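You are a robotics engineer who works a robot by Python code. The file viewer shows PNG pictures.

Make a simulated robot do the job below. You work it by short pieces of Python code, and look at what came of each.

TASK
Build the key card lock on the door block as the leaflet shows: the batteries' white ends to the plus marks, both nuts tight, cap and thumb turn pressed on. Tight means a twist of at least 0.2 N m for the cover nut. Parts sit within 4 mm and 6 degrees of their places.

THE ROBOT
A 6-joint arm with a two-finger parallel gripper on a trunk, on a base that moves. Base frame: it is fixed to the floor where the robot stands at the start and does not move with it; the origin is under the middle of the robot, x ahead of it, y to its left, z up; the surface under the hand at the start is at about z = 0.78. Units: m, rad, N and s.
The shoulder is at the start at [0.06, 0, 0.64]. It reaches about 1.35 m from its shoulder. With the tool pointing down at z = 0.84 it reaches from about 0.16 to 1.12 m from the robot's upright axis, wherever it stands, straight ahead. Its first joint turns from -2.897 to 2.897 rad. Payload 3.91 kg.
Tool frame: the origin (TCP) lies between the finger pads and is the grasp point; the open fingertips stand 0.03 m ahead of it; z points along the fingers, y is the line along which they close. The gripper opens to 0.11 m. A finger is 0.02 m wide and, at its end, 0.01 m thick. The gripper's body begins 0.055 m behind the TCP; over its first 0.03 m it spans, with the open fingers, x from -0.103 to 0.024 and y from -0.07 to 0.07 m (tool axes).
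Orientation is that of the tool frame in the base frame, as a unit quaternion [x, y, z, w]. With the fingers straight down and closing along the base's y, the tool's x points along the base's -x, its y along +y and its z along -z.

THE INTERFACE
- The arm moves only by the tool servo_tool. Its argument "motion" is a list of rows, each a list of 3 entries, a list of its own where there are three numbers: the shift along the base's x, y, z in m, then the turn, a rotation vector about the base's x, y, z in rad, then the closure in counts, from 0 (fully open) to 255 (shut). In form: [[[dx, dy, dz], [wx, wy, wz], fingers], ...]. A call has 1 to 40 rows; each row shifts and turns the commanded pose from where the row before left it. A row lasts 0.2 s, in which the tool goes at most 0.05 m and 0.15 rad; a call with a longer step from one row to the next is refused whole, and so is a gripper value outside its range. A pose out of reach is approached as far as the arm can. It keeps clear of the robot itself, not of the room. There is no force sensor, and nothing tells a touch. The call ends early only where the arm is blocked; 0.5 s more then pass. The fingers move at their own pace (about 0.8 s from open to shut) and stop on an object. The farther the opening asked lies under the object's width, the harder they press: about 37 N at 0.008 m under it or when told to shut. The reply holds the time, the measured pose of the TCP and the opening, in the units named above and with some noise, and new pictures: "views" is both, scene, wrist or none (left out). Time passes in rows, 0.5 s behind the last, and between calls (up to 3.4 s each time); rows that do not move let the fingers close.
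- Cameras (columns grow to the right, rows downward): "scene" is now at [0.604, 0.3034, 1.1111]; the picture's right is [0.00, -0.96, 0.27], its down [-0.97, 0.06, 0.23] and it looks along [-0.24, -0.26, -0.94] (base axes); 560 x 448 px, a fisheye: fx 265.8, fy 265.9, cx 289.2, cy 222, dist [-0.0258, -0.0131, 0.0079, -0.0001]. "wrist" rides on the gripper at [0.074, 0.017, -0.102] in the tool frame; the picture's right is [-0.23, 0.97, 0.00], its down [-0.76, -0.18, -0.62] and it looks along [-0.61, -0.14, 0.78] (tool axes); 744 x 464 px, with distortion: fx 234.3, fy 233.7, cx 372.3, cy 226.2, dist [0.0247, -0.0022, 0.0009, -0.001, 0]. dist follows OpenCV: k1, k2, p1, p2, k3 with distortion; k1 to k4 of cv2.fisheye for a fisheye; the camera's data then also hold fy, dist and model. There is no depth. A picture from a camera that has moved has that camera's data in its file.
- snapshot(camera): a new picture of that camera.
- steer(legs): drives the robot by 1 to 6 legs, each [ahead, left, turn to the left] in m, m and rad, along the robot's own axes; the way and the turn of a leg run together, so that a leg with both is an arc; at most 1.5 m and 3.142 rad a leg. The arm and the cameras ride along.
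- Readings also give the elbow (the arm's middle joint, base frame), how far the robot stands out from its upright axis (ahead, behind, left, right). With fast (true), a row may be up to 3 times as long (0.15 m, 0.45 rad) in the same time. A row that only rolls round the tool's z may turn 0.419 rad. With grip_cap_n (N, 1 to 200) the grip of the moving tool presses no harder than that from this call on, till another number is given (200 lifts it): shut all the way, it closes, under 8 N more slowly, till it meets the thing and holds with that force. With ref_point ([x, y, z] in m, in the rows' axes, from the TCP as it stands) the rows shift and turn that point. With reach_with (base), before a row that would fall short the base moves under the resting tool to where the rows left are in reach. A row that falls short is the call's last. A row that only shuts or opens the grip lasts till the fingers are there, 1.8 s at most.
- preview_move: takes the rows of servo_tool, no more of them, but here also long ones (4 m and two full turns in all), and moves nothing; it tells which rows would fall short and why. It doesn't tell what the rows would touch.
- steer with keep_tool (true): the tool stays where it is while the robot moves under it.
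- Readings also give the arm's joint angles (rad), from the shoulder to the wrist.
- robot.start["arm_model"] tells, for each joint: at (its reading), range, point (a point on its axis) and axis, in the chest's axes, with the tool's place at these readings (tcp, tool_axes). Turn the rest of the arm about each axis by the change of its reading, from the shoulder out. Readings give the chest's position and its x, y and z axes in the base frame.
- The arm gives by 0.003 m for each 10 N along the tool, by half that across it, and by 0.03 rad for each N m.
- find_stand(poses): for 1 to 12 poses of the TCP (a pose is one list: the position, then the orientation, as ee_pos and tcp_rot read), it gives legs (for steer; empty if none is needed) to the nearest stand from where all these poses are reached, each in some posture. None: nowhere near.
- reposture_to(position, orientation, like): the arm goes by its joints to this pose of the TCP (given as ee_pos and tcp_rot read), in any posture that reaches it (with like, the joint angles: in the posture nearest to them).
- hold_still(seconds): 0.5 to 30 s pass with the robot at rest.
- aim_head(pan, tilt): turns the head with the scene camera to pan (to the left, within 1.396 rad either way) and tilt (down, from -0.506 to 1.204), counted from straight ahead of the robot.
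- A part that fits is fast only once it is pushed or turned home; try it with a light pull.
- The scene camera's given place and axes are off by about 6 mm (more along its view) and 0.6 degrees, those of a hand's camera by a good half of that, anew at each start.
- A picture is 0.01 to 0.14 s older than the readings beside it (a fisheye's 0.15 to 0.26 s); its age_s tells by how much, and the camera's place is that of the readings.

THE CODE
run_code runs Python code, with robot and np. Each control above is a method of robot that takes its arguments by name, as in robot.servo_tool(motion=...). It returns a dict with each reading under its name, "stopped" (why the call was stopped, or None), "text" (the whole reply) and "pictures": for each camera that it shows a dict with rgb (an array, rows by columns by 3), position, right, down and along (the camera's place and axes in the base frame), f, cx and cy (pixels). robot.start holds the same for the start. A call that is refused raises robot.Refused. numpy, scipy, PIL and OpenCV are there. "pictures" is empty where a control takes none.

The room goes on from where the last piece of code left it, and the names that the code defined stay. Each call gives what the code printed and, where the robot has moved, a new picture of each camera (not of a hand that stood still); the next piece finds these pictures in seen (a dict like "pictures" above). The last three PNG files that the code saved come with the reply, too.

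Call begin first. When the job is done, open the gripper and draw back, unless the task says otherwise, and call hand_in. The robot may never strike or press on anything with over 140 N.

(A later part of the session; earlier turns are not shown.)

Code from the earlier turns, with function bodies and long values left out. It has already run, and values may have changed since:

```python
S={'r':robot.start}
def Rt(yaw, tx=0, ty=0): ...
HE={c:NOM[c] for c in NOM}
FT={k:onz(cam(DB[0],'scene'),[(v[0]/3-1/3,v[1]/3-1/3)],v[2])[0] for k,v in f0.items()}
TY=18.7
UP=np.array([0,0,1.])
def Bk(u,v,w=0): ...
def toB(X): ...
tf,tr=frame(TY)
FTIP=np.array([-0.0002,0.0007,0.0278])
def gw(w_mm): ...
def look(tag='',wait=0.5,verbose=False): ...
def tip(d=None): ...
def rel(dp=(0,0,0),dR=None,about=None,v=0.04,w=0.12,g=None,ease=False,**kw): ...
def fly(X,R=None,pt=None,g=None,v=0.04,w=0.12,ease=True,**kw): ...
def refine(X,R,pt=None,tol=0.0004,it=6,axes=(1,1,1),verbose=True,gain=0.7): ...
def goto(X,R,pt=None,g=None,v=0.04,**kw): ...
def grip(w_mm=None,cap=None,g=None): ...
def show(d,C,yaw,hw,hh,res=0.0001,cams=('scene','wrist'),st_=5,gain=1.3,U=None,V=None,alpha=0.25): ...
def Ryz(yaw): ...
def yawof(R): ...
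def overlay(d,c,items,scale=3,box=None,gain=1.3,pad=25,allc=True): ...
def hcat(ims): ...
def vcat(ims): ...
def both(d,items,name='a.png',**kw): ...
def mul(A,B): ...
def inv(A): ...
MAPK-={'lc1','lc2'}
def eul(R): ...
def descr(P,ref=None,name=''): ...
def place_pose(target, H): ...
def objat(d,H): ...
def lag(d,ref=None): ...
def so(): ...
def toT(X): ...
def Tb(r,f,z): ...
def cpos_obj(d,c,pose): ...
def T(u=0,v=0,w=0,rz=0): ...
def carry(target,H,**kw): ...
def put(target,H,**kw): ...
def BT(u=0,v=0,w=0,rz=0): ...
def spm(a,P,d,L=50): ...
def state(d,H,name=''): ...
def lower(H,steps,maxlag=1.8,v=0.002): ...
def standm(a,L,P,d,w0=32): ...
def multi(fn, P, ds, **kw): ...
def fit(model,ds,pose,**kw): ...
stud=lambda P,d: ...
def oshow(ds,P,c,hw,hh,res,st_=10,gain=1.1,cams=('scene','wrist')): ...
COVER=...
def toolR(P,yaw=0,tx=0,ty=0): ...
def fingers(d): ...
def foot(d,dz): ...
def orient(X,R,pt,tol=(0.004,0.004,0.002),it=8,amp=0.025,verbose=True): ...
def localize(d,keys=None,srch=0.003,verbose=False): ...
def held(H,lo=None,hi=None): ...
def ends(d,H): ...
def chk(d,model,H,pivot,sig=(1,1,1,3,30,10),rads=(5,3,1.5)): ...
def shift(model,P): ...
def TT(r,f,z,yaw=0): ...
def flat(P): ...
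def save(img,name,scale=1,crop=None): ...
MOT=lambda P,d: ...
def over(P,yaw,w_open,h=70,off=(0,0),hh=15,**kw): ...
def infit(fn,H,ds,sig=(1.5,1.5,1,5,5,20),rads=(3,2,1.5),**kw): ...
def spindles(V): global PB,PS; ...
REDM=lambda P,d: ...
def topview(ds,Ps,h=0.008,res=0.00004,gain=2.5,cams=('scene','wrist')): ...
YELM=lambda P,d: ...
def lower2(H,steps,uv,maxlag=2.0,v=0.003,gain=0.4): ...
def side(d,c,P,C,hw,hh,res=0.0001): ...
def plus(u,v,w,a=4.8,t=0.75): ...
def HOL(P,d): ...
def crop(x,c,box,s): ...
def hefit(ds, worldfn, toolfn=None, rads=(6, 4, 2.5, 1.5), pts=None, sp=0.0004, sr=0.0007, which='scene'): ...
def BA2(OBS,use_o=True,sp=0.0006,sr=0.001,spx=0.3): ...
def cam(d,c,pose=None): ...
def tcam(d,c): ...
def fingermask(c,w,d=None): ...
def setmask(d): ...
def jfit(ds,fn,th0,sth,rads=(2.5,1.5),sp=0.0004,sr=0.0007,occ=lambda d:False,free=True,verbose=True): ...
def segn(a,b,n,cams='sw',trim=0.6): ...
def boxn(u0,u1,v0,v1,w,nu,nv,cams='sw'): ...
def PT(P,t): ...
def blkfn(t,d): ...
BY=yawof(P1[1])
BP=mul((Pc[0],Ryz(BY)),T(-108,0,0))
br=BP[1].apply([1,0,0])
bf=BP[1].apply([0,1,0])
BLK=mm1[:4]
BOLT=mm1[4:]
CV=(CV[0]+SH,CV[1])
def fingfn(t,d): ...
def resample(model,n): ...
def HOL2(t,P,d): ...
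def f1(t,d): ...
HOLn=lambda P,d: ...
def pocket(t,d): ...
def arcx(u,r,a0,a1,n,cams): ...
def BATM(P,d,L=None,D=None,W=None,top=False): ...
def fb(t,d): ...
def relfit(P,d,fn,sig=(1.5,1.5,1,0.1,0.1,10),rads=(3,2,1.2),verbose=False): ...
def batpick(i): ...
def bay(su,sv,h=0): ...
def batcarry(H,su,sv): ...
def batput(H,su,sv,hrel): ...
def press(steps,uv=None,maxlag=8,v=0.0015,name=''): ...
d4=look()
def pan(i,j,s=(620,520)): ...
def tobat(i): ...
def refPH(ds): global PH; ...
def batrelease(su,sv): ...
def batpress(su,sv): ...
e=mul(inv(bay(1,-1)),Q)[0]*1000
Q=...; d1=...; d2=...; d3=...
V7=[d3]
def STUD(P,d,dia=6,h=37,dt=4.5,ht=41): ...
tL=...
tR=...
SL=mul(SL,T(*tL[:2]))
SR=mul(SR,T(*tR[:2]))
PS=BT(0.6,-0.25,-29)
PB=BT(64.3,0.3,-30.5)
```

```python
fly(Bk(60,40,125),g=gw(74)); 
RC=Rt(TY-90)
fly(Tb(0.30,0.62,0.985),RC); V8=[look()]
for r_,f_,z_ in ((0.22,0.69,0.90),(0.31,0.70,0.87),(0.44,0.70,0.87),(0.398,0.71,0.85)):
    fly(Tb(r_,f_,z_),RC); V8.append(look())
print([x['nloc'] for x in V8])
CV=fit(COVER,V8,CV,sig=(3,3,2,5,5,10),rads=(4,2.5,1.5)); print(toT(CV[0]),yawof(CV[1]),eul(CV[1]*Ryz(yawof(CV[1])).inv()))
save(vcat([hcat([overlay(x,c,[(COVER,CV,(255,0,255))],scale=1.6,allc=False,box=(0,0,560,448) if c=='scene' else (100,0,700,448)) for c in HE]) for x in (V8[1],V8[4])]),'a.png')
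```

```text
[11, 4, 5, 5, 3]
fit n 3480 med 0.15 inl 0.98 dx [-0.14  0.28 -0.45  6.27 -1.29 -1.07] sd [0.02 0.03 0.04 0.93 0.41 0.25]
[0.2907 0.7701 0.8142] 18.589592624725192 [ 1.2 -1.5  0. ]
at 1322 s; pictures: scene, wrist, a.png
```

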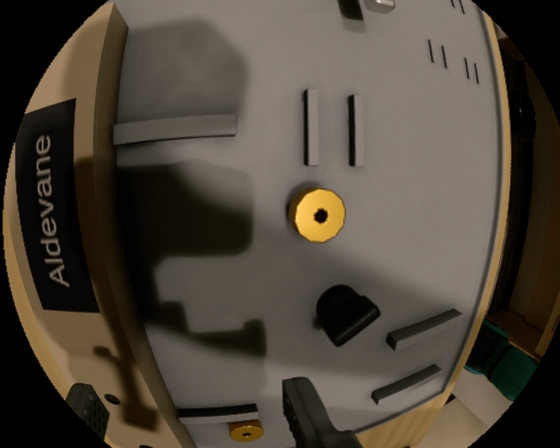

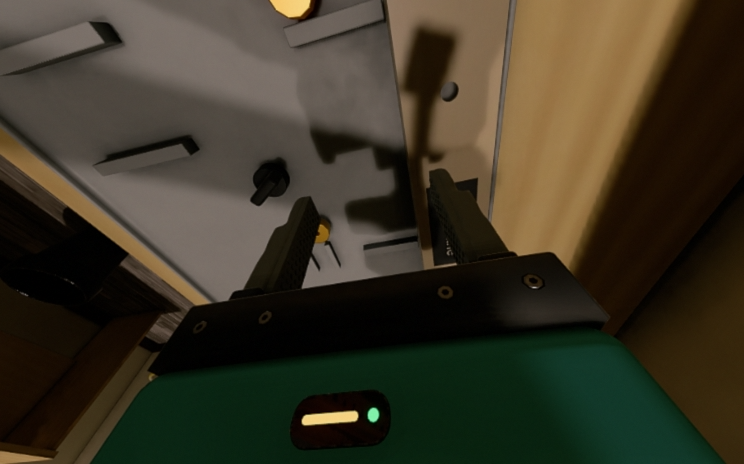

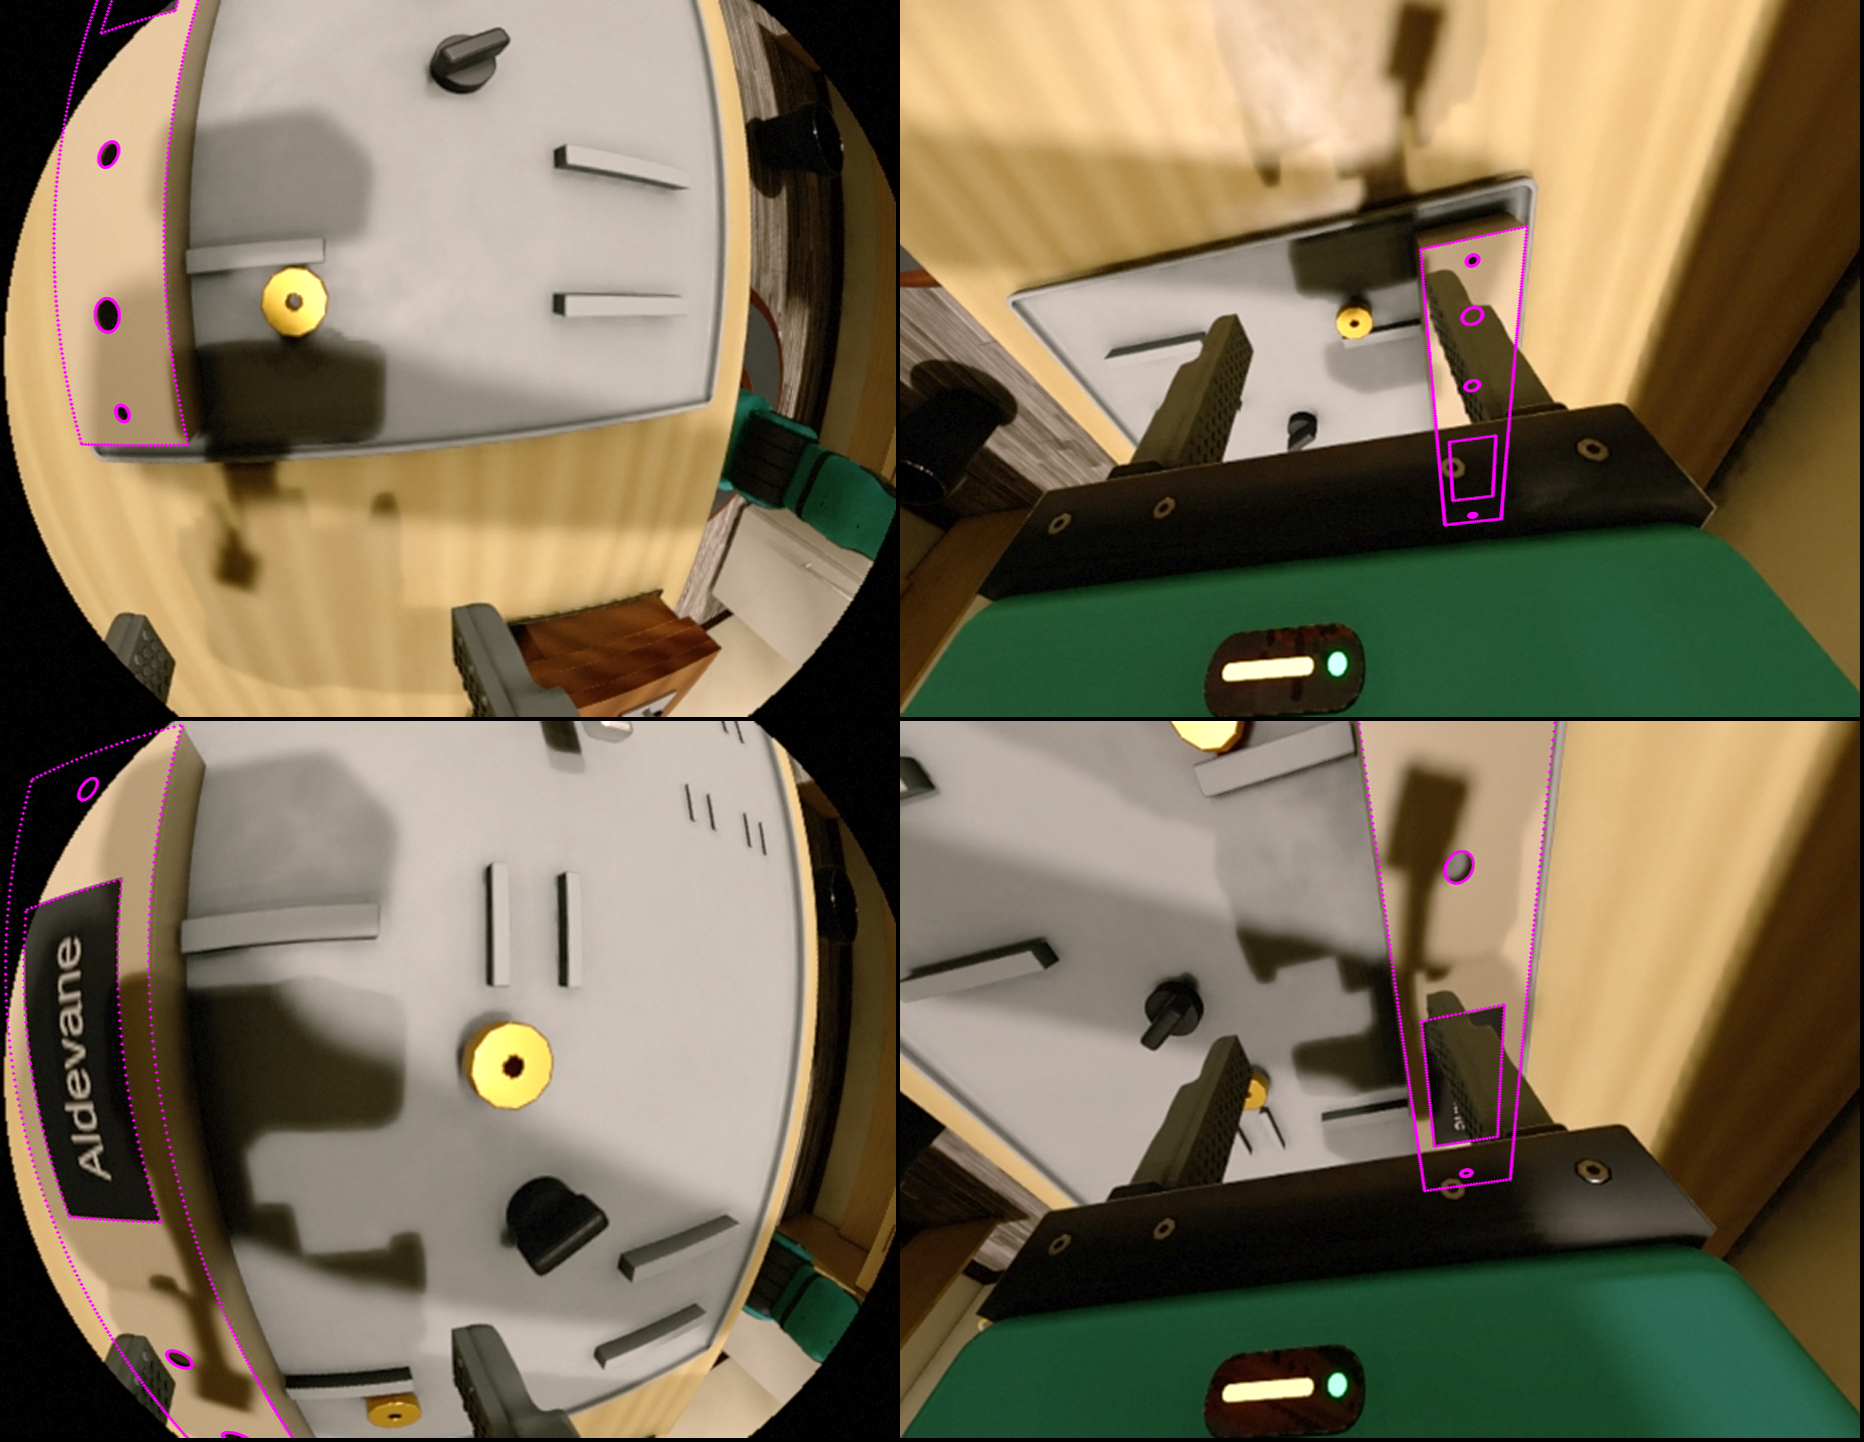

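```python
print({k:toT(FT[k]) for k in ('cFL','cBL','cFR','cBR','n1','n2','lev')})
def circn(u,v,w,dia,n,cams='sw'):
    an=np.linspace(0,2*np.pi,n,endpoint=False); return [dict(P=np.c_[u+dia/2*np.cos(an),v+dia/2*np.sin(an),np.full(n,w)]/1000,T=np.c_[-np.sin(an),np.cos(an),0*an],cams=cams)]
CV=flat(CV)
def cvm(t): return boxn(t[0],t[1],-t[2],t[2],0,200,40)+circn(t[3],t[13],0,t[4],20)+circn(0,0,0,t[5],36)+circn(t[6],0,0,t[7],30)+circn(t[8],t[13],0,t[4],20)+boxn(t[9],t[10],-t[11],t[11],t[12],90,38)
d=goto(mul(CV,T(107.8,0,14))[0],RC,it=1,v=0.015); V8.append(d)
tc=jfit(V8,lambda t,d:[(cvm(t[4:]),PT(CV,[t[0],t[1],t[2],0,0,t[3]]))],[0,0,0,0,-54,269.6,30,-40,7.2,13.2,64,10.6,255.6,127.7,222.3,19.8,0.2,0],[1,1,1,3]+[.5]*13+[0.01],rads=(2,1.2))
CV=PT(CV,[tc[0],tc[1],tc[2],0,0,tc[3]]); COVER=cvm(tc[4:]); print(toT(CV[0]))
both(d,[(COVER,CV,(255,0,255))],allc=False)
```

```text
{'cFL': array([-0.3277,  0.5077,  0.8673]), 'cBL': array([-0.3031,  0.6491,  0.8679]), 'cFR': array([0.0445, 0.4436, 0.8692]), 'cBR': array([0.0696, 0.5852, 0.8679]), 'n1': array([0.2882, 0.6908, 0.7998]), 'n2': array([0.4535, 0.6402, 0.8   ]), 'lev': array([0.6582, 0.6217, 0.8186])}
it 1 err mm [-0.52  1.05 -0.04] mrad [-3.  -3.9 -1. ] cmd-meas [ 1.  -2.5  0.4] nloc 3 w 0.074
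n 5041 med 0.119 inl 0.99 
 th [  0.09  -0.07   0.07  -0.84 -53.89 269.68  30.02 -39.89   6.94  12.94
  63.86  10.36 255.63 127.88 222.54  19.9    0.3    0.  ] 
 sd [0.17 0.17 0.17 0.34 0.06 0.13 0.01 0.08 0.09 0.08 0.08 0.07 0.15 0.07
 0.08 0.02 0.04 0.01]
 pose dev rms [0.52 0.32 0.15 0.19 0.2  0.43]
[0.2908 0.77   0.8142]
at 1326 s; pictures: scene, wrist, a.png
```

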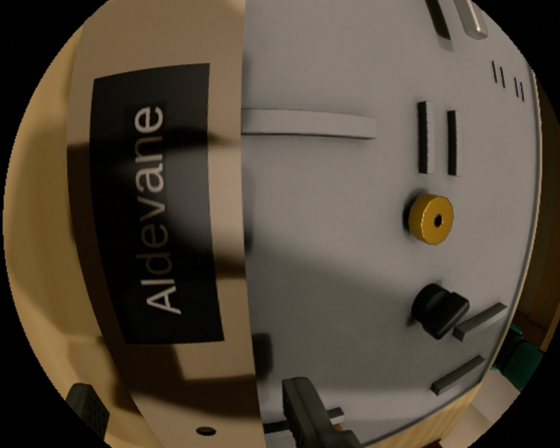

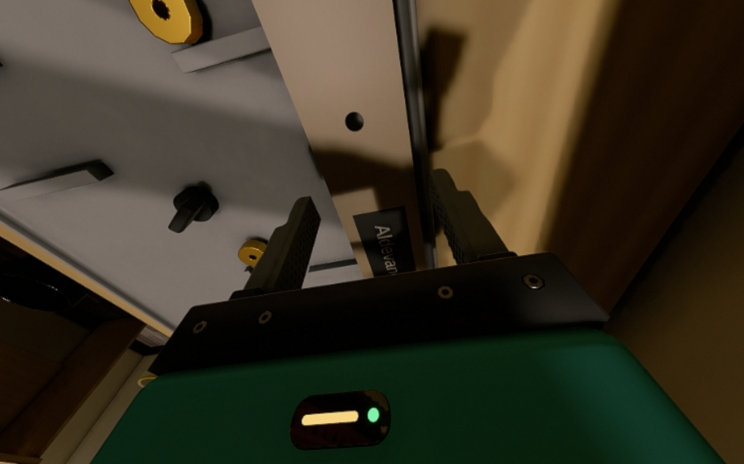

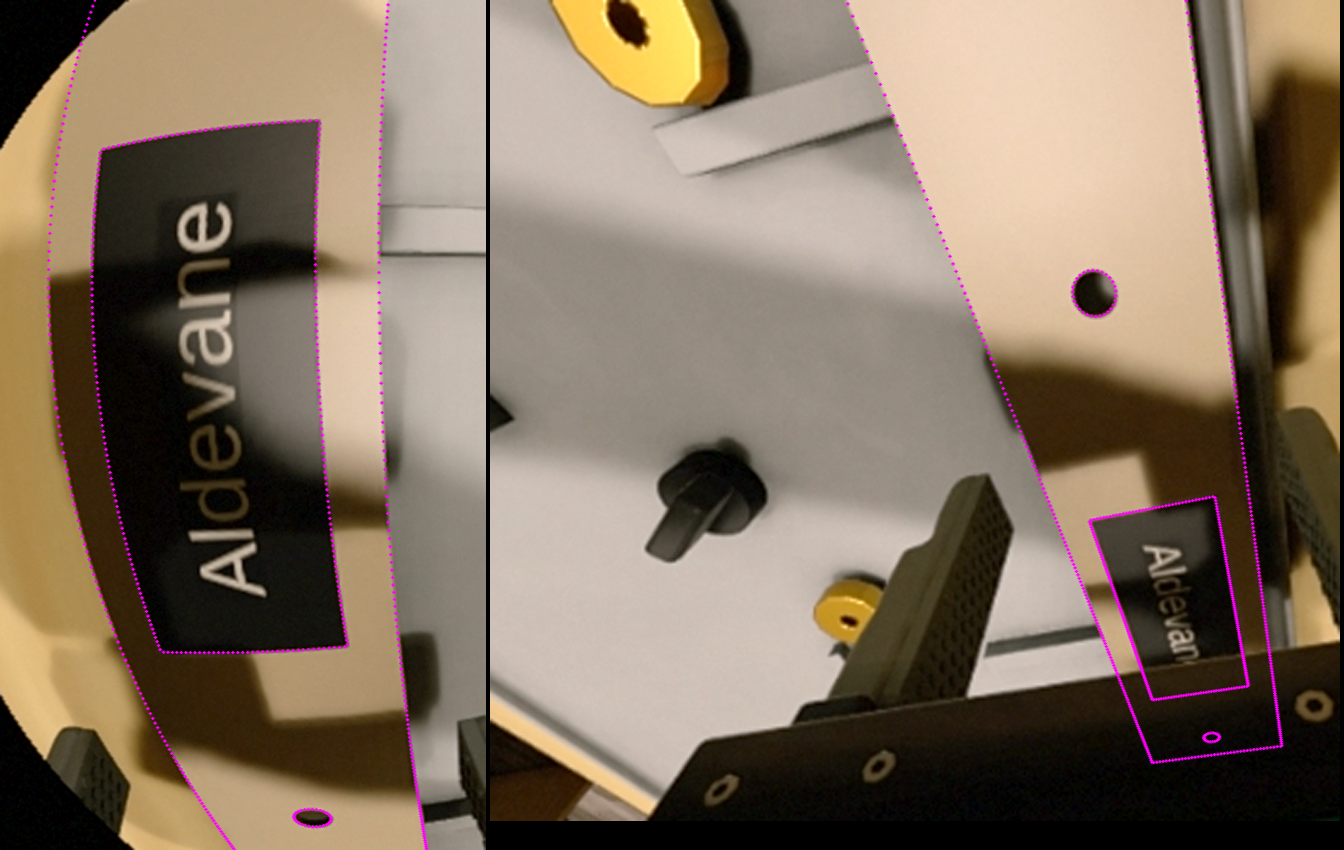

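```python
RC=toolR(CV,-90)
d=orient(mul(CV,T(107.8,0,14))[0],RC,FTIP,tol=(0.005,0.005,0.006),it=2,amp=0.02)
d=goto(mul(CV,T(107.8,0,-6))[0],RC,it=2,v=0.01); l0=lag(d)[0][2]
for s in (3,3,3):
    rel([0,0,-s/1000],v=0.003); d=look(); print((mul(inv(CV),(tip(d),CV[1]))[0]*1000).round(2),lag(d)[0].round(1))
    if l0-lag(d)[0][2]>1.8: print('contact'); break
d=refine(mul(CV,T(107.8,0,-15))[0],RC,tol=0.0005,it=3); dcv0=d
print(grip(g=255,cap=200)); d=look(); dcv1=d
Q=fit(COVER,d,CV,sig=(2,2,1,10,5,10),rads=(3,2,1.2)); descr(Q,CV,'cover moved'); Hcv=mul(inv(d['pose']),Q); print(Hcv[0]*1000)
```

```text
orient [-3.  -3.9  1.7]
it 1 err mm [-0.24  0.28 -0.08] mrad [-2.4 -4.1  2. ] cmd-meas [ 1.1 -1.5  0.8] nloc 2 w 0.074
[107.83  -0.83  -9.12] [1.  1.3 0.8]
[108.62  -0.18 -12.39] [0.4 0.6 1.1]
[108.27  -0.12 -15.67] [0.7 0.6 1.4]
it 3 err mm [-0.14  0.18  0.24] mrad [-2.4 -4.2  1.7] cmd-meas [ 0.5 -1.8  0.4] nloc 2 w 0.074
0.0599
fit n 598 med 0.3 inl 0.97 dx [ 0.67  0.47 -0.09 -0.57  1.54 -2.48] sd [0.05 0.05 0.14 2.49 0.94 0.33]
cover moved pos mm [ 0.67  0.47 -0.09] rot mrad [-0.6  1.5 -2.5]
[107.7107   0.6681  14.0869]
at 1339 s; pictures: scene, wrist
```

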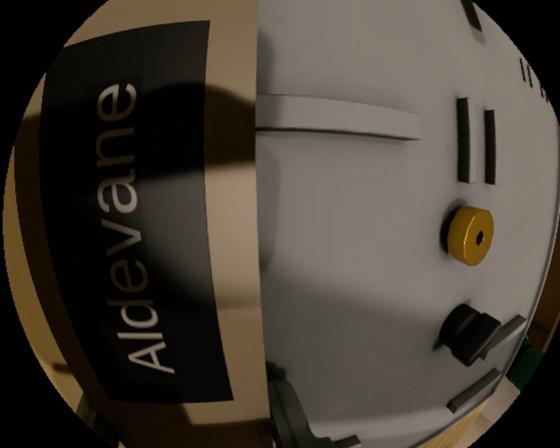

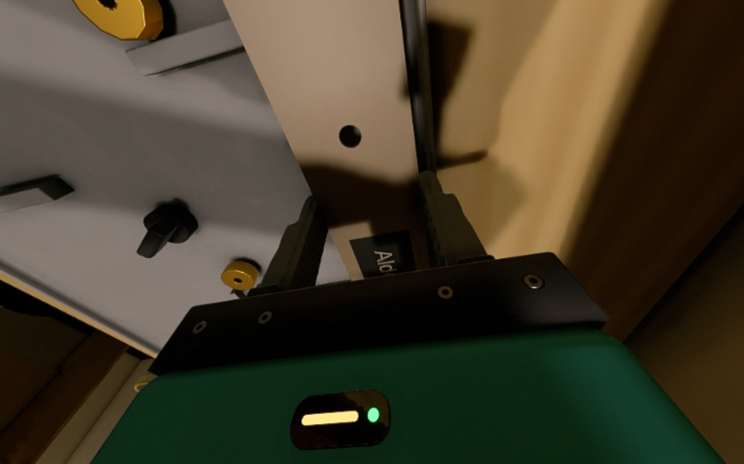

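```python
for k in ('cv1','cv2','cv3','cv4','txt'): MAPK.discard(k)
held(Hcv,(-55,-31,-30),(271,31,1))
CVM=lambda P,d: COVER
rel([0,0,0.028],v=0.007,ease=True); d=look(); H1=infit(CVM,Hcv,[d],sig=(1,1,1,10,20,10),rads=(3,2,1.2))
Hi=infit(CVM,Hcv,[dcv1],sig=(1,1,1,10,20,10),rads=(3,2,1.2))
if np.abs(eul((Hcv[1].inv()*H1[1]))).max()<15:
    rel(-tf*0.06+UP*0.012,v=0.015,ease=True); fly(Tb(0.398,0.66,0.99),v=0.03); d=look(); H2=infit(CVM,Hcv,[d],sig=(1,1,1,10,20,10),rads=(3,2,1.2))
```

```text
fit n 579 med 0.3 inl 0.96 dx [ 0.01  0.   -0.08  0.52 -0.6  -0.02] sd [0.05 0.05 0.15 2.51 0.97 0.33]
in-hand change pos mm [ 0.01  0.   -0.08] rot mrad [ 0.5 -0.6 -0. ]
fit n 598 med 0.29 inl 0.97 dx [ 0.    0.    0.01 -0.    0.05 -0.01] sd [0.05 0.05 0.14 2.49 0.96 0.33]
in-hand change pos mm [0.   0.   0.01] rot mrad [-0.  0. -0.]
fit n 580 med 0.27 inl 0.98 dx [-0.02 -0.05 -0.1   3.4  -0.9   0.25] sd [0.05 0.05 0.14 2.59 0.92 0.33]
in-hand change pos mm [-0.02 -0.05 -0.1 ] rot mrad [ 3.4 -0.9  0.2]
at 1347 s; pictures: scene, wrist
```

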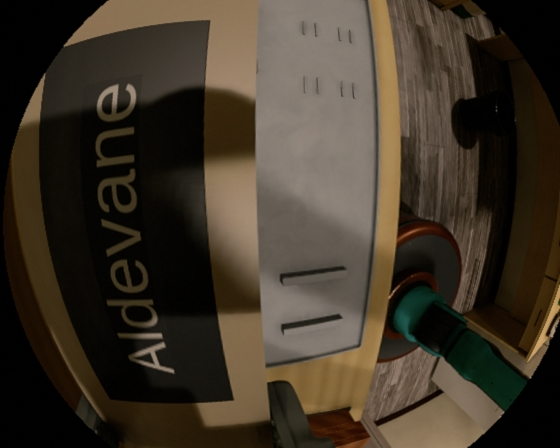

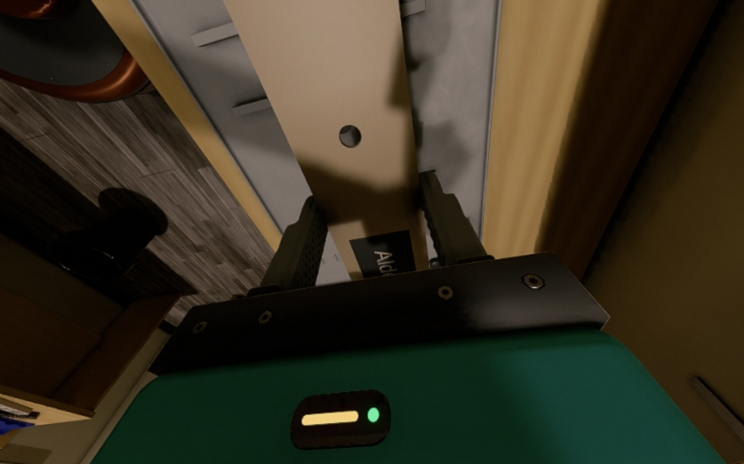

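```python
Hcv=H2; held(Hcv,(-55,-31,-30),(271,31,1))
carry(BT(0.6,-0.2,138),Hcv,v=0.035); d=look(verbose=True); state(d,Hcv)
tg=BT(0.6,-0.2,108); X,R,pt=place_pose(tg,Hcv); d=put(tg,Hcv,it=1,v=0.015)
d=orient(X,R,pt,tol=(0.005,0.005,0.0015),it=6,amp=0.02); d=look(verbose=True); state(d,Hcv)
infit(CVM,Hcv,[d],sig=(1,1,1,10,20,10),rads=(3,2,1.2))
save(hcat([overlay(d,c,[(BLK+BOLT,BP,(0,255,0)),(COVER,objat(d,Hcv),(255,0,255))],scale=1.45,box=(0,0,560,448) if c=='scene' else (0,0,744,448)) for c in HE]),'a.png')
```

```text
fit n 189 med 0.06 inl 0.99 dx [ 0.08  0.34 -0.45  0.24 -0.15  0.26] sd [0.18 0.13 0.15 0.67 0.67 0.6 ]
 obj [ -1.68  -0.13 137.35] rot [ 7.3 -1.7  0.8] lag [ 2.3 -0.3  0.5] [-7.3  1.7 -0.8] w 0.0599
it 1 err mm [ 0.65  0.04 -1.58] mrad [-0.6 -7.7  0.3] cmd-meas [-0.  -1.5  2.5] nloc -1 w 0.0599
  orient [-0.6 -7.7  0.3]
  orient [-4.3  3.1  0.5]
fit n 230 med 0.08 inl 0.98 dx [ 0.59  0.15  0.48  0.14 -0.35  0.33] sd [0.17 0.11 0.12 0.67 0.64 0.41]
 obj [  1.25   0.09 106.96] rot [-3.7 -3.7  0.5] lag [ 0.8 -0.   1.6] [-1.6  4.6 -0.5] w 0.0599
fit n 595 med 0.26 inl 0.96 dx [-0.07  0.02 -0.2  -3.34 -1.38 -0.15] sd [0.05 0.06 0.15 2.39 0.95 0.37]
in-hand change pos mm [-0.07  0.02 -0.2 ] rot mrad [-3.3 -1.4 -0.1]
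at 1360 s; pictures: scene, wrist, a.png
```

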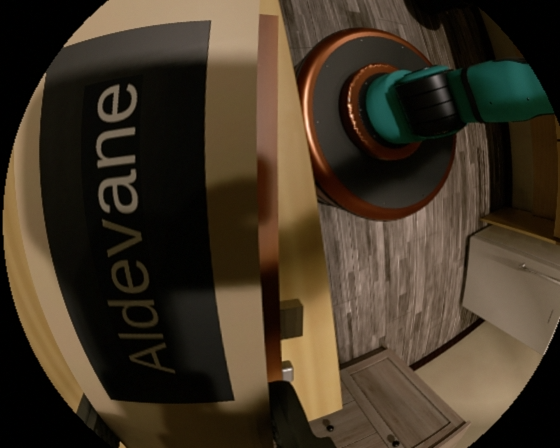

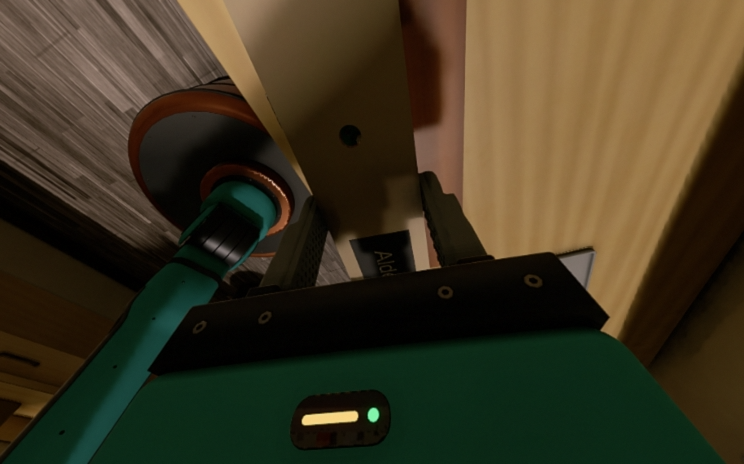

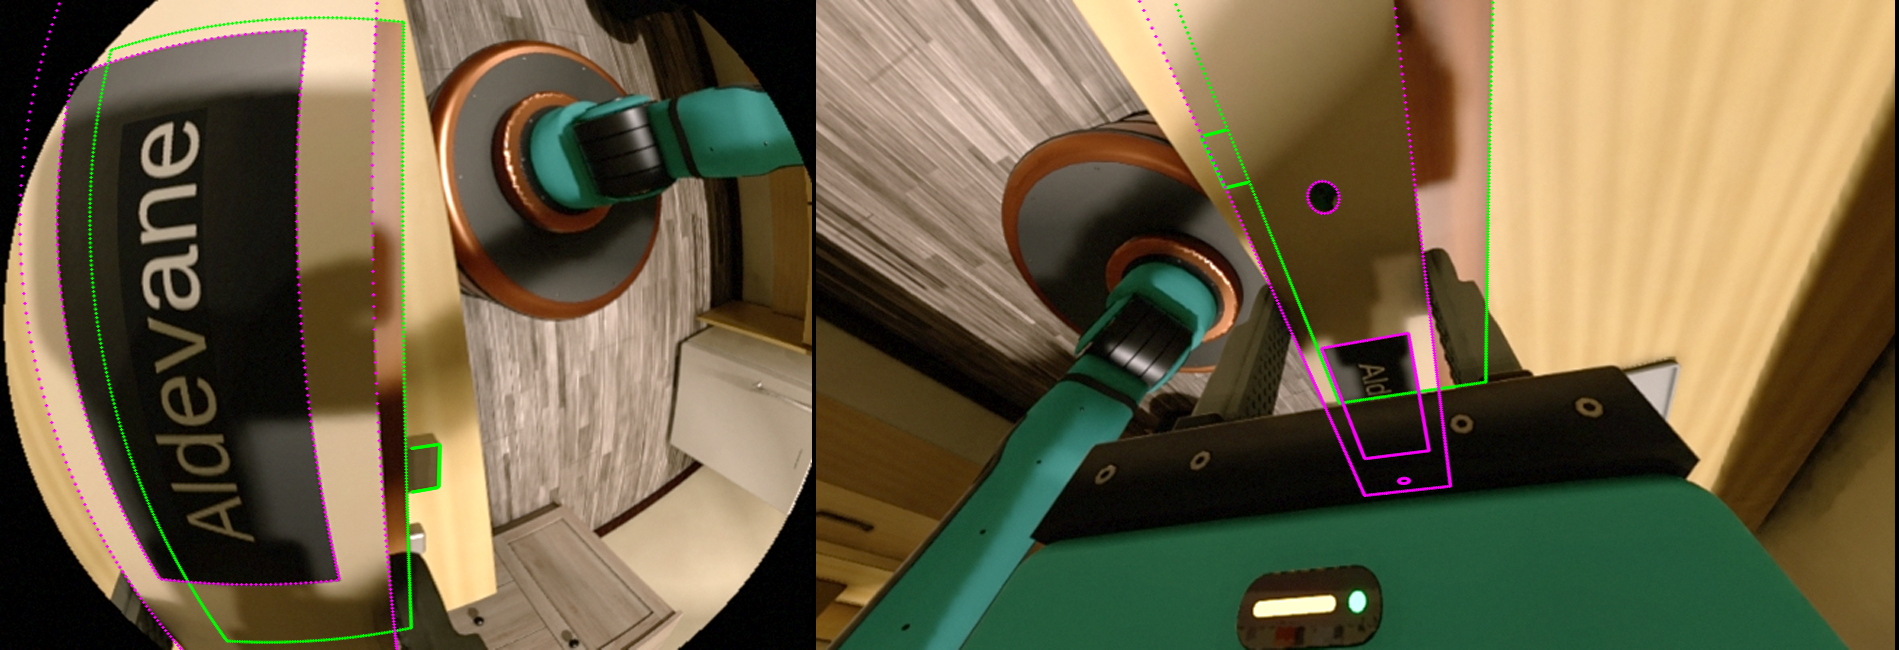

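```python
def lower3(H,steps,uv,pt=(0,0,0),maxlag=2.0,v=0.003,gain=0.5):
    l0=lag(S['d'])[0]; Hp=mul(H,T(*pt)); q=toB(objat(S['d'],Hp)[0]); ls=[l0[2]]; ok=True
    for s in steps:
        c=np.clip(-gain*(q[:2]-np.array(uv)),-0.5,0.5)
        rel((br*c[0]+bf*c[1]-UP*s)/1000,v=v); d=look(); q,l=state(d,Hp)
        if np.median(ls)-l[2]>maxlag: print('resisted'); ok=False; break
        ls.append(l[2])
    return d,ok
d,ok=lower3(Hcv,[5,5,5,5,4,3],(0.7,-0.3))
if ok:
    X,R,pt=place_pose(BT(0.7,-0.3,78),Hcv); d=refine(X,R,pt,tol=0.0003,it=5,axes=(1,1,0.3))
    d,ok=lower3(Hcv,[1.5]*8,(0.7,-0.3),maxlag=1.6,v=0.002)
infit(CVM,Hcv,[d],sig=(1,1,1,10,20,10),rads=(3,2,1.2))
```

```text
obj [  1.36  -0.61 101.63] rot [-3.3 -4.3  1.2] lag [0.4 0.4 1.9] [-2.   5.1 -1.2] w 0.0599
 obj [ 1.09 -0.18 96.91] rot [-3.4 -3.2  0.3] lag [0.4 0.2 1.7] [-1.8  4.  -0.3] w 0.0599
 obj [-0.13  0.14 91.19] rot [-5.5 -3.9  0.4] lag [ 1.4 -0.2  2.4] [ 0.2  4.7 -0.5] w 0.0599
 obj [ 0.43  0.28 85.98] rot [-4.4 -4.1  0.8] lag [ 1.3 -0.6  2.6] [-0.9  4.9 -0.8] w 0.0599
 obj [ 0.67  0.35 82.67] rot [-4.  -3.3  0.5] lag [ 1.2 -0.9  2. ] [-1.3  4.1 -0.5] w 0.0599
 obj [ 1.29  0.25 80.36] rot [-3.9 -3.   0.8] lag [ 0.6 -1.2  1.3] [-1.4  3.9 -0.8] w 0.0599
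it 5 err mm [0.01 0.06 0.27] mrad [-3.9  3.   0.5] cmd-meas [ 0.4 -0.8  1.8] nloc -1 w 0.0599
 obj [-0.23 -0.16 78.16] rot [-3.8 -3.7  0.3] lag [1.6 0.2 0.4] [-1.5  4.5 -0.3] w 0.0599
 obj [ 0.33 -1.11 76.07] rot [-3.5 -3.7 -0. ] lag [1.5 1.1 1. ] [-1.8  4.5  0. ] w 0.0599
 obj [ 0.61 -0.05 73.99] rot [-4.4 -3.9  0.7] lag [1.4 0.4 1.5] [-0.9  4.7 -0.7] w 0.0599
 obj [ 0.56 -0.02 72.04] rot [-4.1 -3.6  0.6] lag [1.5 0.2 2. ] [-1.2  4.5 -0.6] w 0.0599
 obj [ 1.07  0.01 71.14] rot [-4.  -3.1  0.3] lag [1.1 0.1 1.5] [-1.3  3.9 -0.3] w 0.0599
 obj [ 0.36  0.02 69.14] rot [-3.5 -3.2  0.6] lag [ 1.6 -0.1  1.9] [-1.8  4.  -0.7] w 0.0599
 obj [ 0.63 -0.78 66.96] rot [-4.9 -4.3  0.6] lag [1.5 0.5 2.5] [-0.4  5.1 -0.6] w 0.0599
 obj [ 1.06 -0.83 66.05] rot [-4.  -3.3  0.7] lag [1.1 0.8 2. ] [-1.3  4.1 -0.8] w 0.0599
fit n 596 med 0.24 inl 0.98 dx [-0.05 -0.09  0.13 -4.47  0.47  0.45] sd [0.05 0.05 0.14 2.35 0.94 0.33]
in-hand change pos mm [-0.05 -0.09  0.13] rot mrad [-4.5  0.5  0.4]
at 1382 s; pictures: scene, wrist
```

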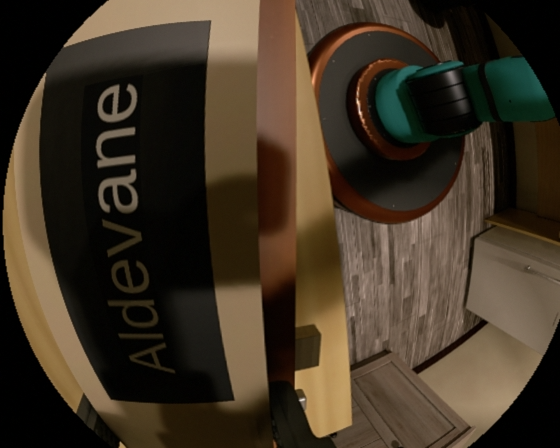

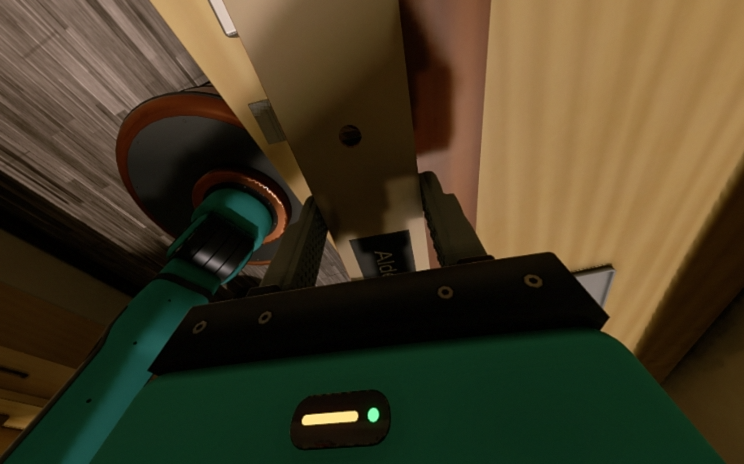

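```python
d,ok=lower3(Hcv,[4,4,4,3,3],(107.8,0),pt=(107.8,0,0),maxlag=2)
if ok:
    X,R,pt=place_pose(BT(107.9,0,47.5),mul(Hcv,T(107.8,0,0))); d=refine(X,R,pt,tol=0.0003,it=5,axes=(1,1,0.3))
    d,ok=lower3(Hcv,[1.3]*7,(107.9,0),pt=(107.8,0,0),maxlag=1.7,v=0.002)
infit(CVM,Hcv,[d],sig=(1,1,1,10,20,10),rads=(3,2,1.2))
```

```text
obj [108.64  -0.53  63.12] rot [-4.4 -4.2  0.5] lag [0.8 0.9 1.3] [-0.9  5.  -0.5] w 0.0599
 obj [107.54   0.51  58.78] rot [-4.3 -4.1  0.7] lag [1.5 0.2 1.6] [-0.9  4.9 -0.7] w 0.0599
 obj [108.15   0.44  54.56] rot [-3.4 -2.9  0.7] lag [ 1.1 -0.   1.9] [-1.9  3.7 -0.7] w 0.0599
 obj [107.88   0.48  51.54] rot [-3.4 -3.3  1. ] lag [ 1.1 -0.3  1.9] [-1.9  4.1 -1. ] w 0.0599
 obj [106.93  -0.62  48.31] rot [-3.  -3.   1.1] lag [2.1 0.6 2.1] [-2.3  3.8 -1.1] w 0.0599
it 5 err mm [-0.3  -0.67 -0.17] mrad [-3.9  3.2  1.3] cmd-meas [ 0.3 -0.6  2.3] nloc -1 w 0.0599
 obj [107.88   0.56  46.34] rot [-2.9 -3.5  1.1] lag [ 0.8 -0.6  2. ] [-2.4  4.3 -1.1] w 0.0599
 obj [107.28   0.62  44.29] rot [-3.3 -3.4  1.1] lag [ 1.4 -0.9  2.7] [-2.   4.3 -1.1] w 0.0599
 obj [108.72  -0.33  43.23] rot [-3.7 -2.9  0.9] lag [ 0.3 -0.3  2.5] [-1.6  3.8 -0.9] w 0.0599
 obj [108.72  -0.32  43.23] rot [-3.7 -2.9  0.8] lag [-0.1 -0.1  1.2] [-1.6  3.7 -0.9] w 0.0599
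 obj [108.04  -0.33  42.22] rot [-3.4 -3.6  1. ] lag [0.2 0.  0.9] [-1.9  4.4 -1.1] w 0.0599
 obj [107.02  -0.39  38.85] rot [-3.9 -3.6  0.3] lag [1.1 0.3 3. ] [-1.4  4.4 -0.3] w 0.0599
 obj [107.03  -0.37  38.87] rot [-3.8 -3.5  0.3] lag [1.5 0.4 1.6] [-1.5  4.4 -0.3] w 0.0599
fit n 595 med 0.23 inl 0.98 dx [-0.05 -0.01 -0.07 -2.93 -0.55  0.03] sd [0.05 0.05 0.14 2.32 0.92 0.32]
in-hand change pos mm [-0.05 -0.01 -0.07] rot mrad [-2.9 -0.6  0. ]
at 1400 s; pictures: scene, wrist
```

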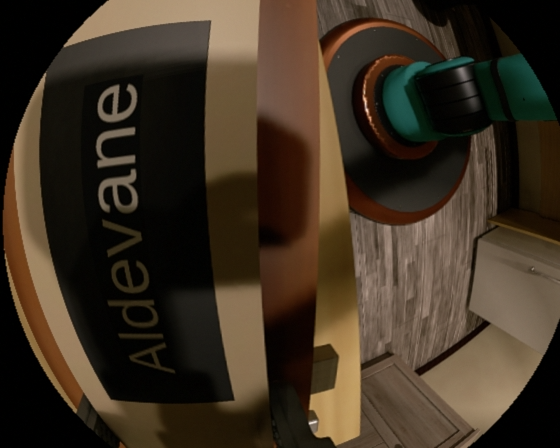

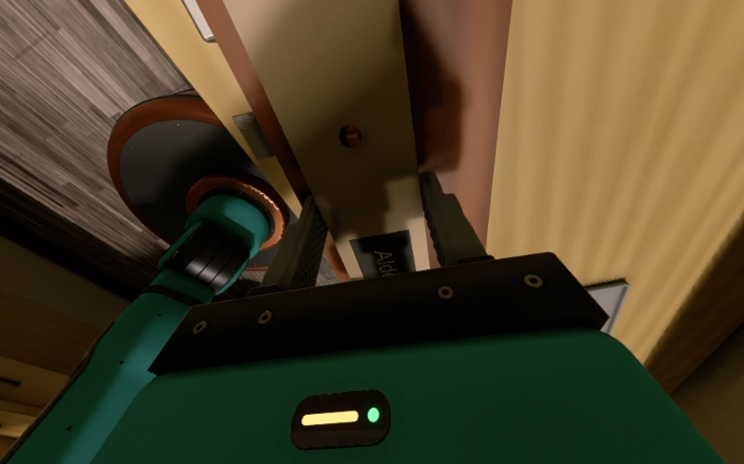

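```python
d,ok=lower3(Hcv,[1.5]*9,(107.6,-0.2),pt=(107.8,0,0),maxlag=2.3,v=0.002)
infit(CVM,Hcv,[d],sig=(1,1,1,10,20,10),rads=(3,2,1.2))
```

```text
obj [107.85   0.59  36.57] rot [-3.6 -3.6  1.2] lag [ 1.  -0.4  2.4] [-1.7  4.4 -1.2] w 0.0599
 obj [107.21  -0.39  35.56] rot [-3.6 -3.6  0.8] lag [1.5 0.1 1.9] [-1.7  4.4 -0.8] w 0.0599
 obj [107.08  -0.34  33.48] rot [-3.8 -2.8  0.9] lag [1.9 0.2 2.5] [-1.5  3.7 -0.9] w 0.0599
 obj [107.6   -0.05  32.29] rot [-4.1 -2.7  0.9] lag [ 1.6 -0.   2.2] [-1.2  3.5 -0.9] w 0.0599
 obj [107.94  -0.03  31.25] rot [-4.1 -3.2  0.8] lag [ 1.3 -0.1  1.8] [-1.2  4.  -0.9] w 0.0599
 obj [108.06  -0.04  29.35] rot [-3.4 -1.2  0.7] lag [ 1.  -0.2  2.2] [-1.9  2.1 -0.7] w 0.0599
 obj [107.37  -0.11  29.09] rot [-1.8 -0.8  1.2] lag [ 1.5 -0.2  0.9] [-3.5  1.7 -1.2] w 0.0599
 obj [107.48   0.79  28.92] rot [-0.2 -2.8  0.5] lag [ 1.4 -1.2 -0.4] [-5.1  3.6 -0.5] w 0.0599
resisted
fit n 593 med 0.22 inl 0.98 dx [-0.03 -0.03  0.31 -2.11  2.8   0.14] sd [0.05 0.05 0.13 2.3  0.91 0.31]
in-hand change pos mm [-0.03 -0.03  0.31] rot mrad [-2.1  2.8  0.1]
at 1409 s; pictures: scene, wrist
```

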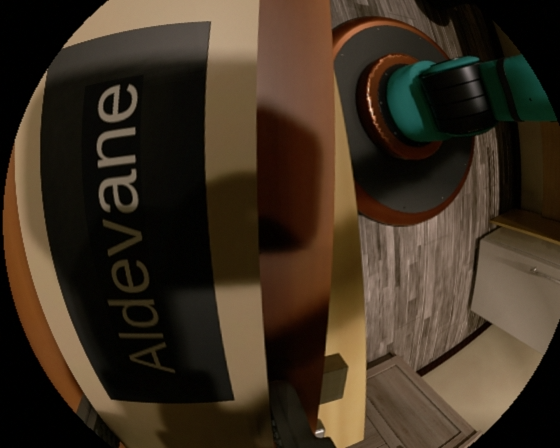

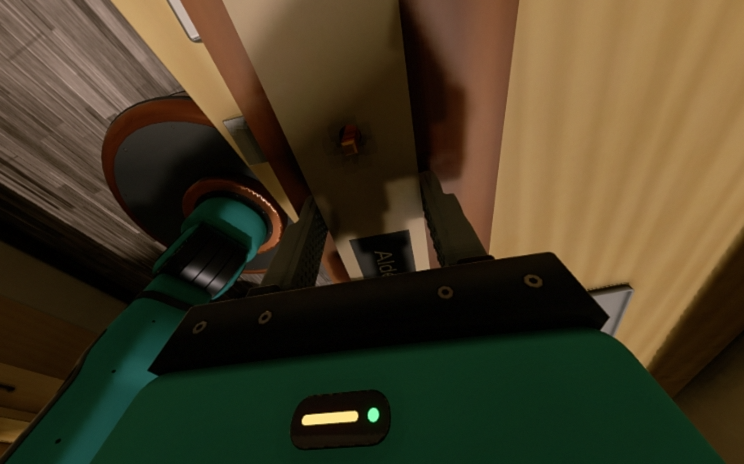

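```python
rel([0,0,0.002],v=0.002); grip(76); held(None); STATIC=BOLT
rel([0,0,0.03],v=0.015); V9=[look()]
fly(Bk(108,0,110)); V9.append(look())
fly(Bk(255,-50,110),Rt(BY),g=gw(40)); V9.append(look())
fly(Bk(255,10,75)); V9.append(look())
fly(Bk(255,0,110)); fly(Bk(100,-70,110)); V9.append(look())
fly(Bk(-20,-50,110)); V9.append(look())
fly(Bk(0,20,100)); V9.append(look())
PCV=BT(0,0,29.2)
tv=jfit(V9,lambda t,d:[(BLK+BOLT,BP),(COVER,PT(PCV,t))],np.zeros(6),[1,1,1,10,5,5],rads=(3,2,1.2))
PCV=PT(PCV,tv); descr(PCV,BP,'cover'); descr(mul(PCV,T(255.6,0,0)),BP,'right hole')
CVO=shift(COVER[:4]+COVER[8:],mul(inv(BP),PCV)); STATIC=BOLT+CVO
save(vcat([hcat([overlay(x,c,[(COVER,PCV,(255,0,255))],scale=1.6,allc=False,box=(0,100,560,448) if c=='scene' else (50,0,650,348)) for c in HE]) for x in (V9[3],V9[6])]),'a.png')
```

```text
n 15424 med 0.121 inl 0.97 
 th [-0.5  -0.6   0.07  0.24  0.14  3.26] 
 sd [0.02 0.02 0.03 0.62 0.21 0.12]
 pose dev rms [0.33 0.36 0.29 0.69 0.76 0.78]
cover pos mm [-0.5  -0.6  29.27] rot mrad [0.2 0.1 3.3]
right hole pos mm [255.09   0.23  29.24] rot mrad [0.2 0.1 3.3]
at 1431 s; pictures: scene, wrist, a.png
```

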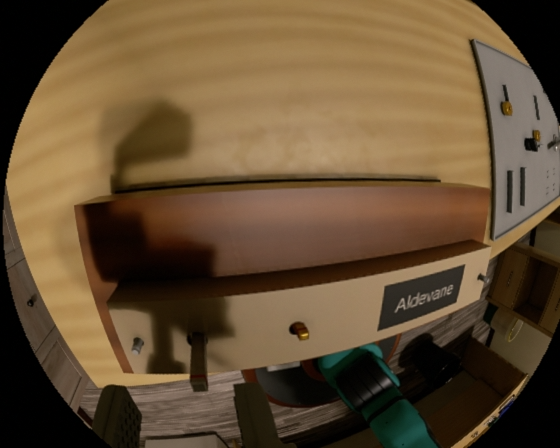

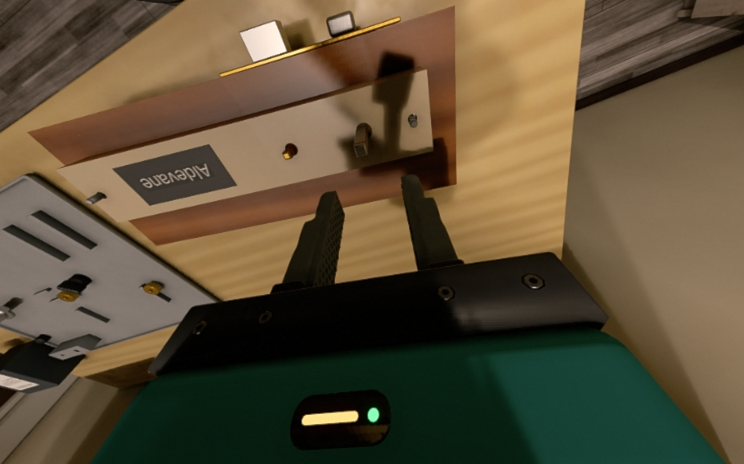

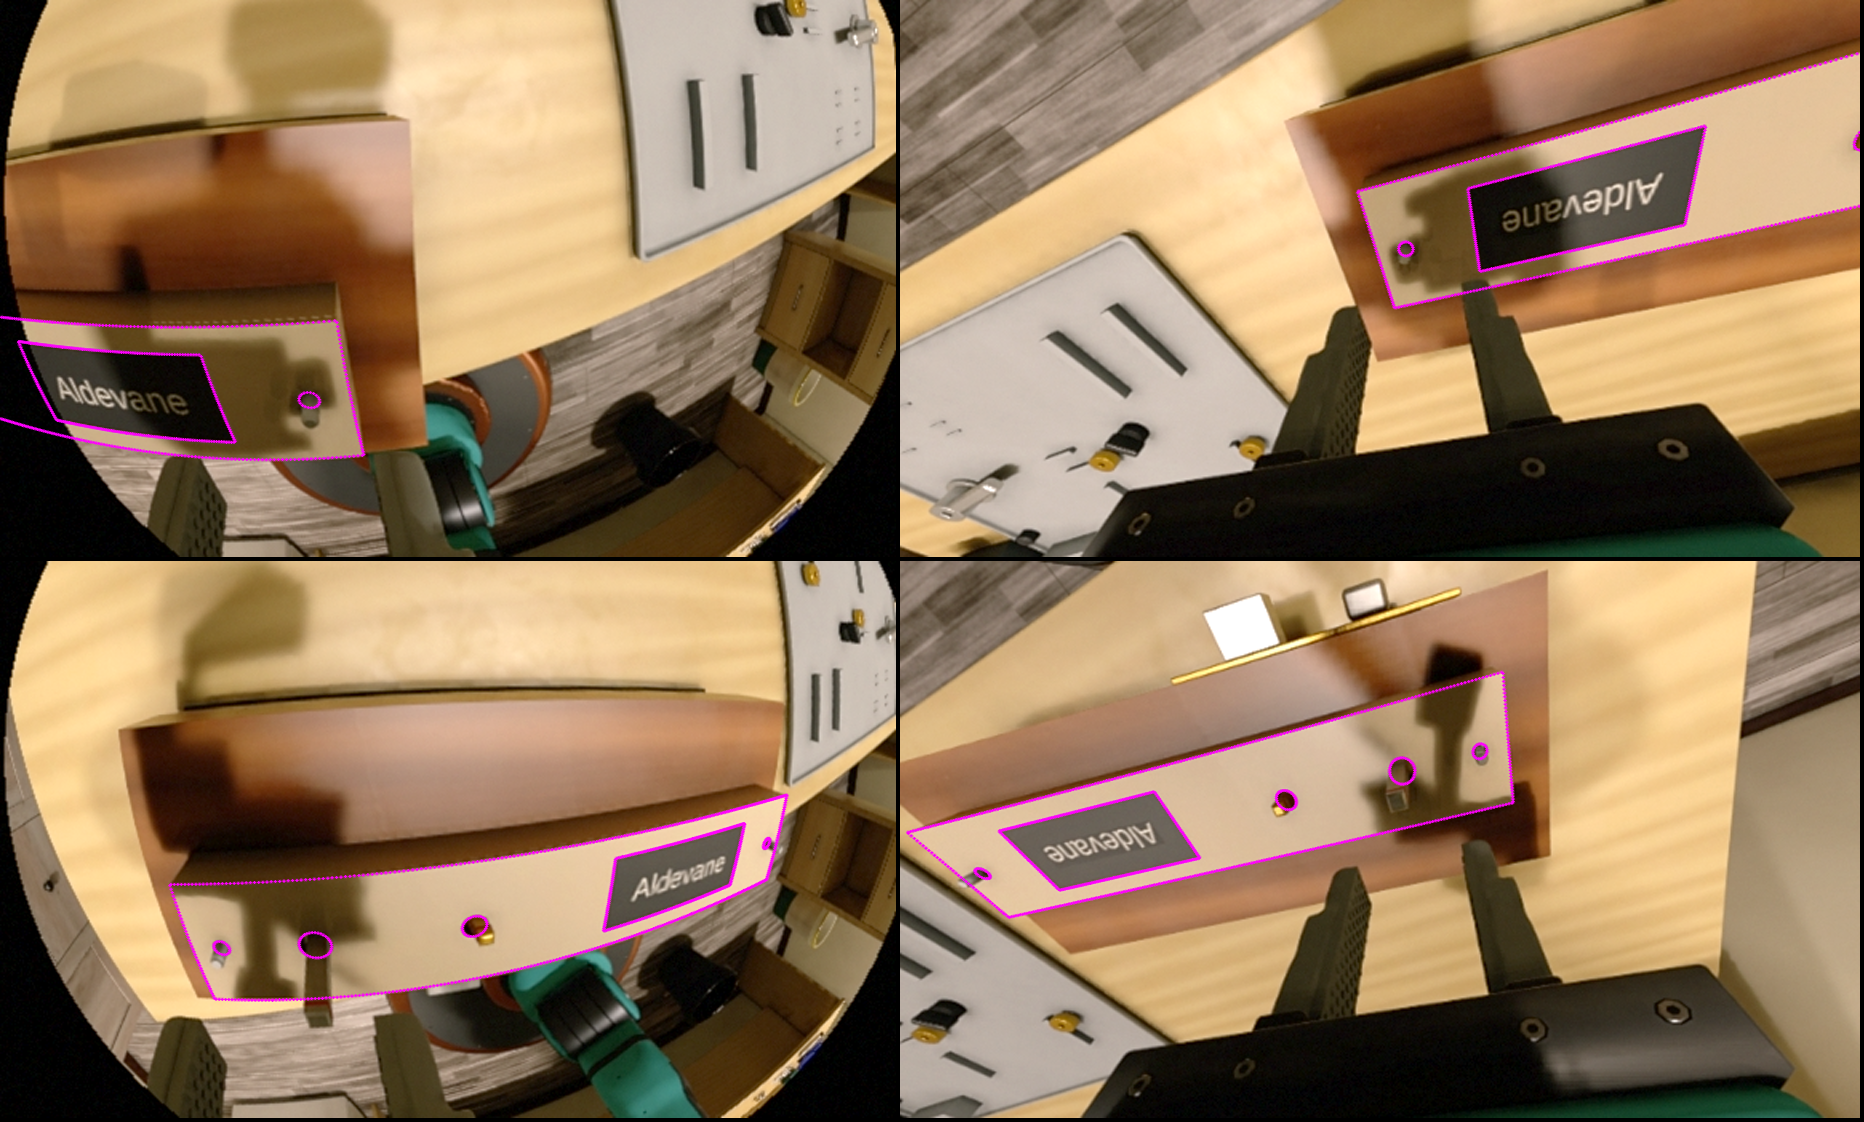

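```python
print([(j['at'],j['range']) for j in robot.start['arm_model']['joints']] if 'joints' in robot.start['arm_model'] else robot.start['arm_model']); print(S['r']['joint angles'])
fly(Bk(60,20,125)); 
fly(Tb(0.30,0.60,0.985),Rt(TY)); VN=[look()]
for r_,f_,z_,y in ((0.27,0.62,0.84,0),(0.29,0.69,0.835,0),(0.44,0.58,0.86,0),(0.4535,0.64,0.835,0)):
    fly(Tb(toT(tip())[0],toT(tip())[1],0.87)); fly(Tb(r_,f_,0.87),Rt(TY+y)); fly(Tb(r_,f_,z_)); VN.append(look())
N1=TT(0.2882,0.6908,0.7998); N2=TT(0.4535,0.6402,0.80)
save(vcat([hcat(show(VN[1],N1[0],TY,0.022,0.022,res=0.0001)+show(VN[2],N1[0],TY,0.022,0.022,res=0.0001)),hcat(show(VN[3],N2[0],TY,0.022,0.022,res=0.0001)+show(VN[4],N2[0],TY,0.022,0.022,res=0.0001))]),'a.png')
```

```text
{'at': [-0.62657, -0.05411, 0.0, 1.61932, -0.00087, 1.57516, 0.62657], 'range': [[-2.86234, 2.86234], [-1.46608, 2.05949], [0.0, 0.0], [0.03491, 2.56563], [-2.86234, 2.86234], [-2.00713, 2.00713], [-3.00197, 3.00197]], 'point': [[-0.0012, -0.0005, -0.1493], [-0.0015, -0.0007, 0.0007], [-0.0098, -0.0065, 0.1782], [0.0084, 0.007, 0.5951], [0.15, 0.1094, 0.6428], [0.4514, 0.3276, 0.6458], [0.4517, 0.3277, 0.5758]], 'axis': [[0.0024, 0.0011, -1.0], [-0.5863, 0.8101, -0.0006], [0.0, 0.0, 0.0], [-0.5863, 0.8101, -0.0006], [0.8101, 0.5863, 0.0081], [-0.5863, 0.8101, -0.0014], [0.0039, 0.0011, -1.0]], 'slides': [False, False, False, False, False, False, False], 'tcp': [0.4522, 0.3278, 0.4408], 'tool_axes': [[-1.0, 0.0, -0.0039], [0.0, 1.0, 0.0011], [0.0039, 0.0011, -1.0]]}
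[-0.784, -0.038, 0.0, 1.751, 0.005, 1.422, 0.632]
at 1458 s; pictures: scene, wrist, a.png
```

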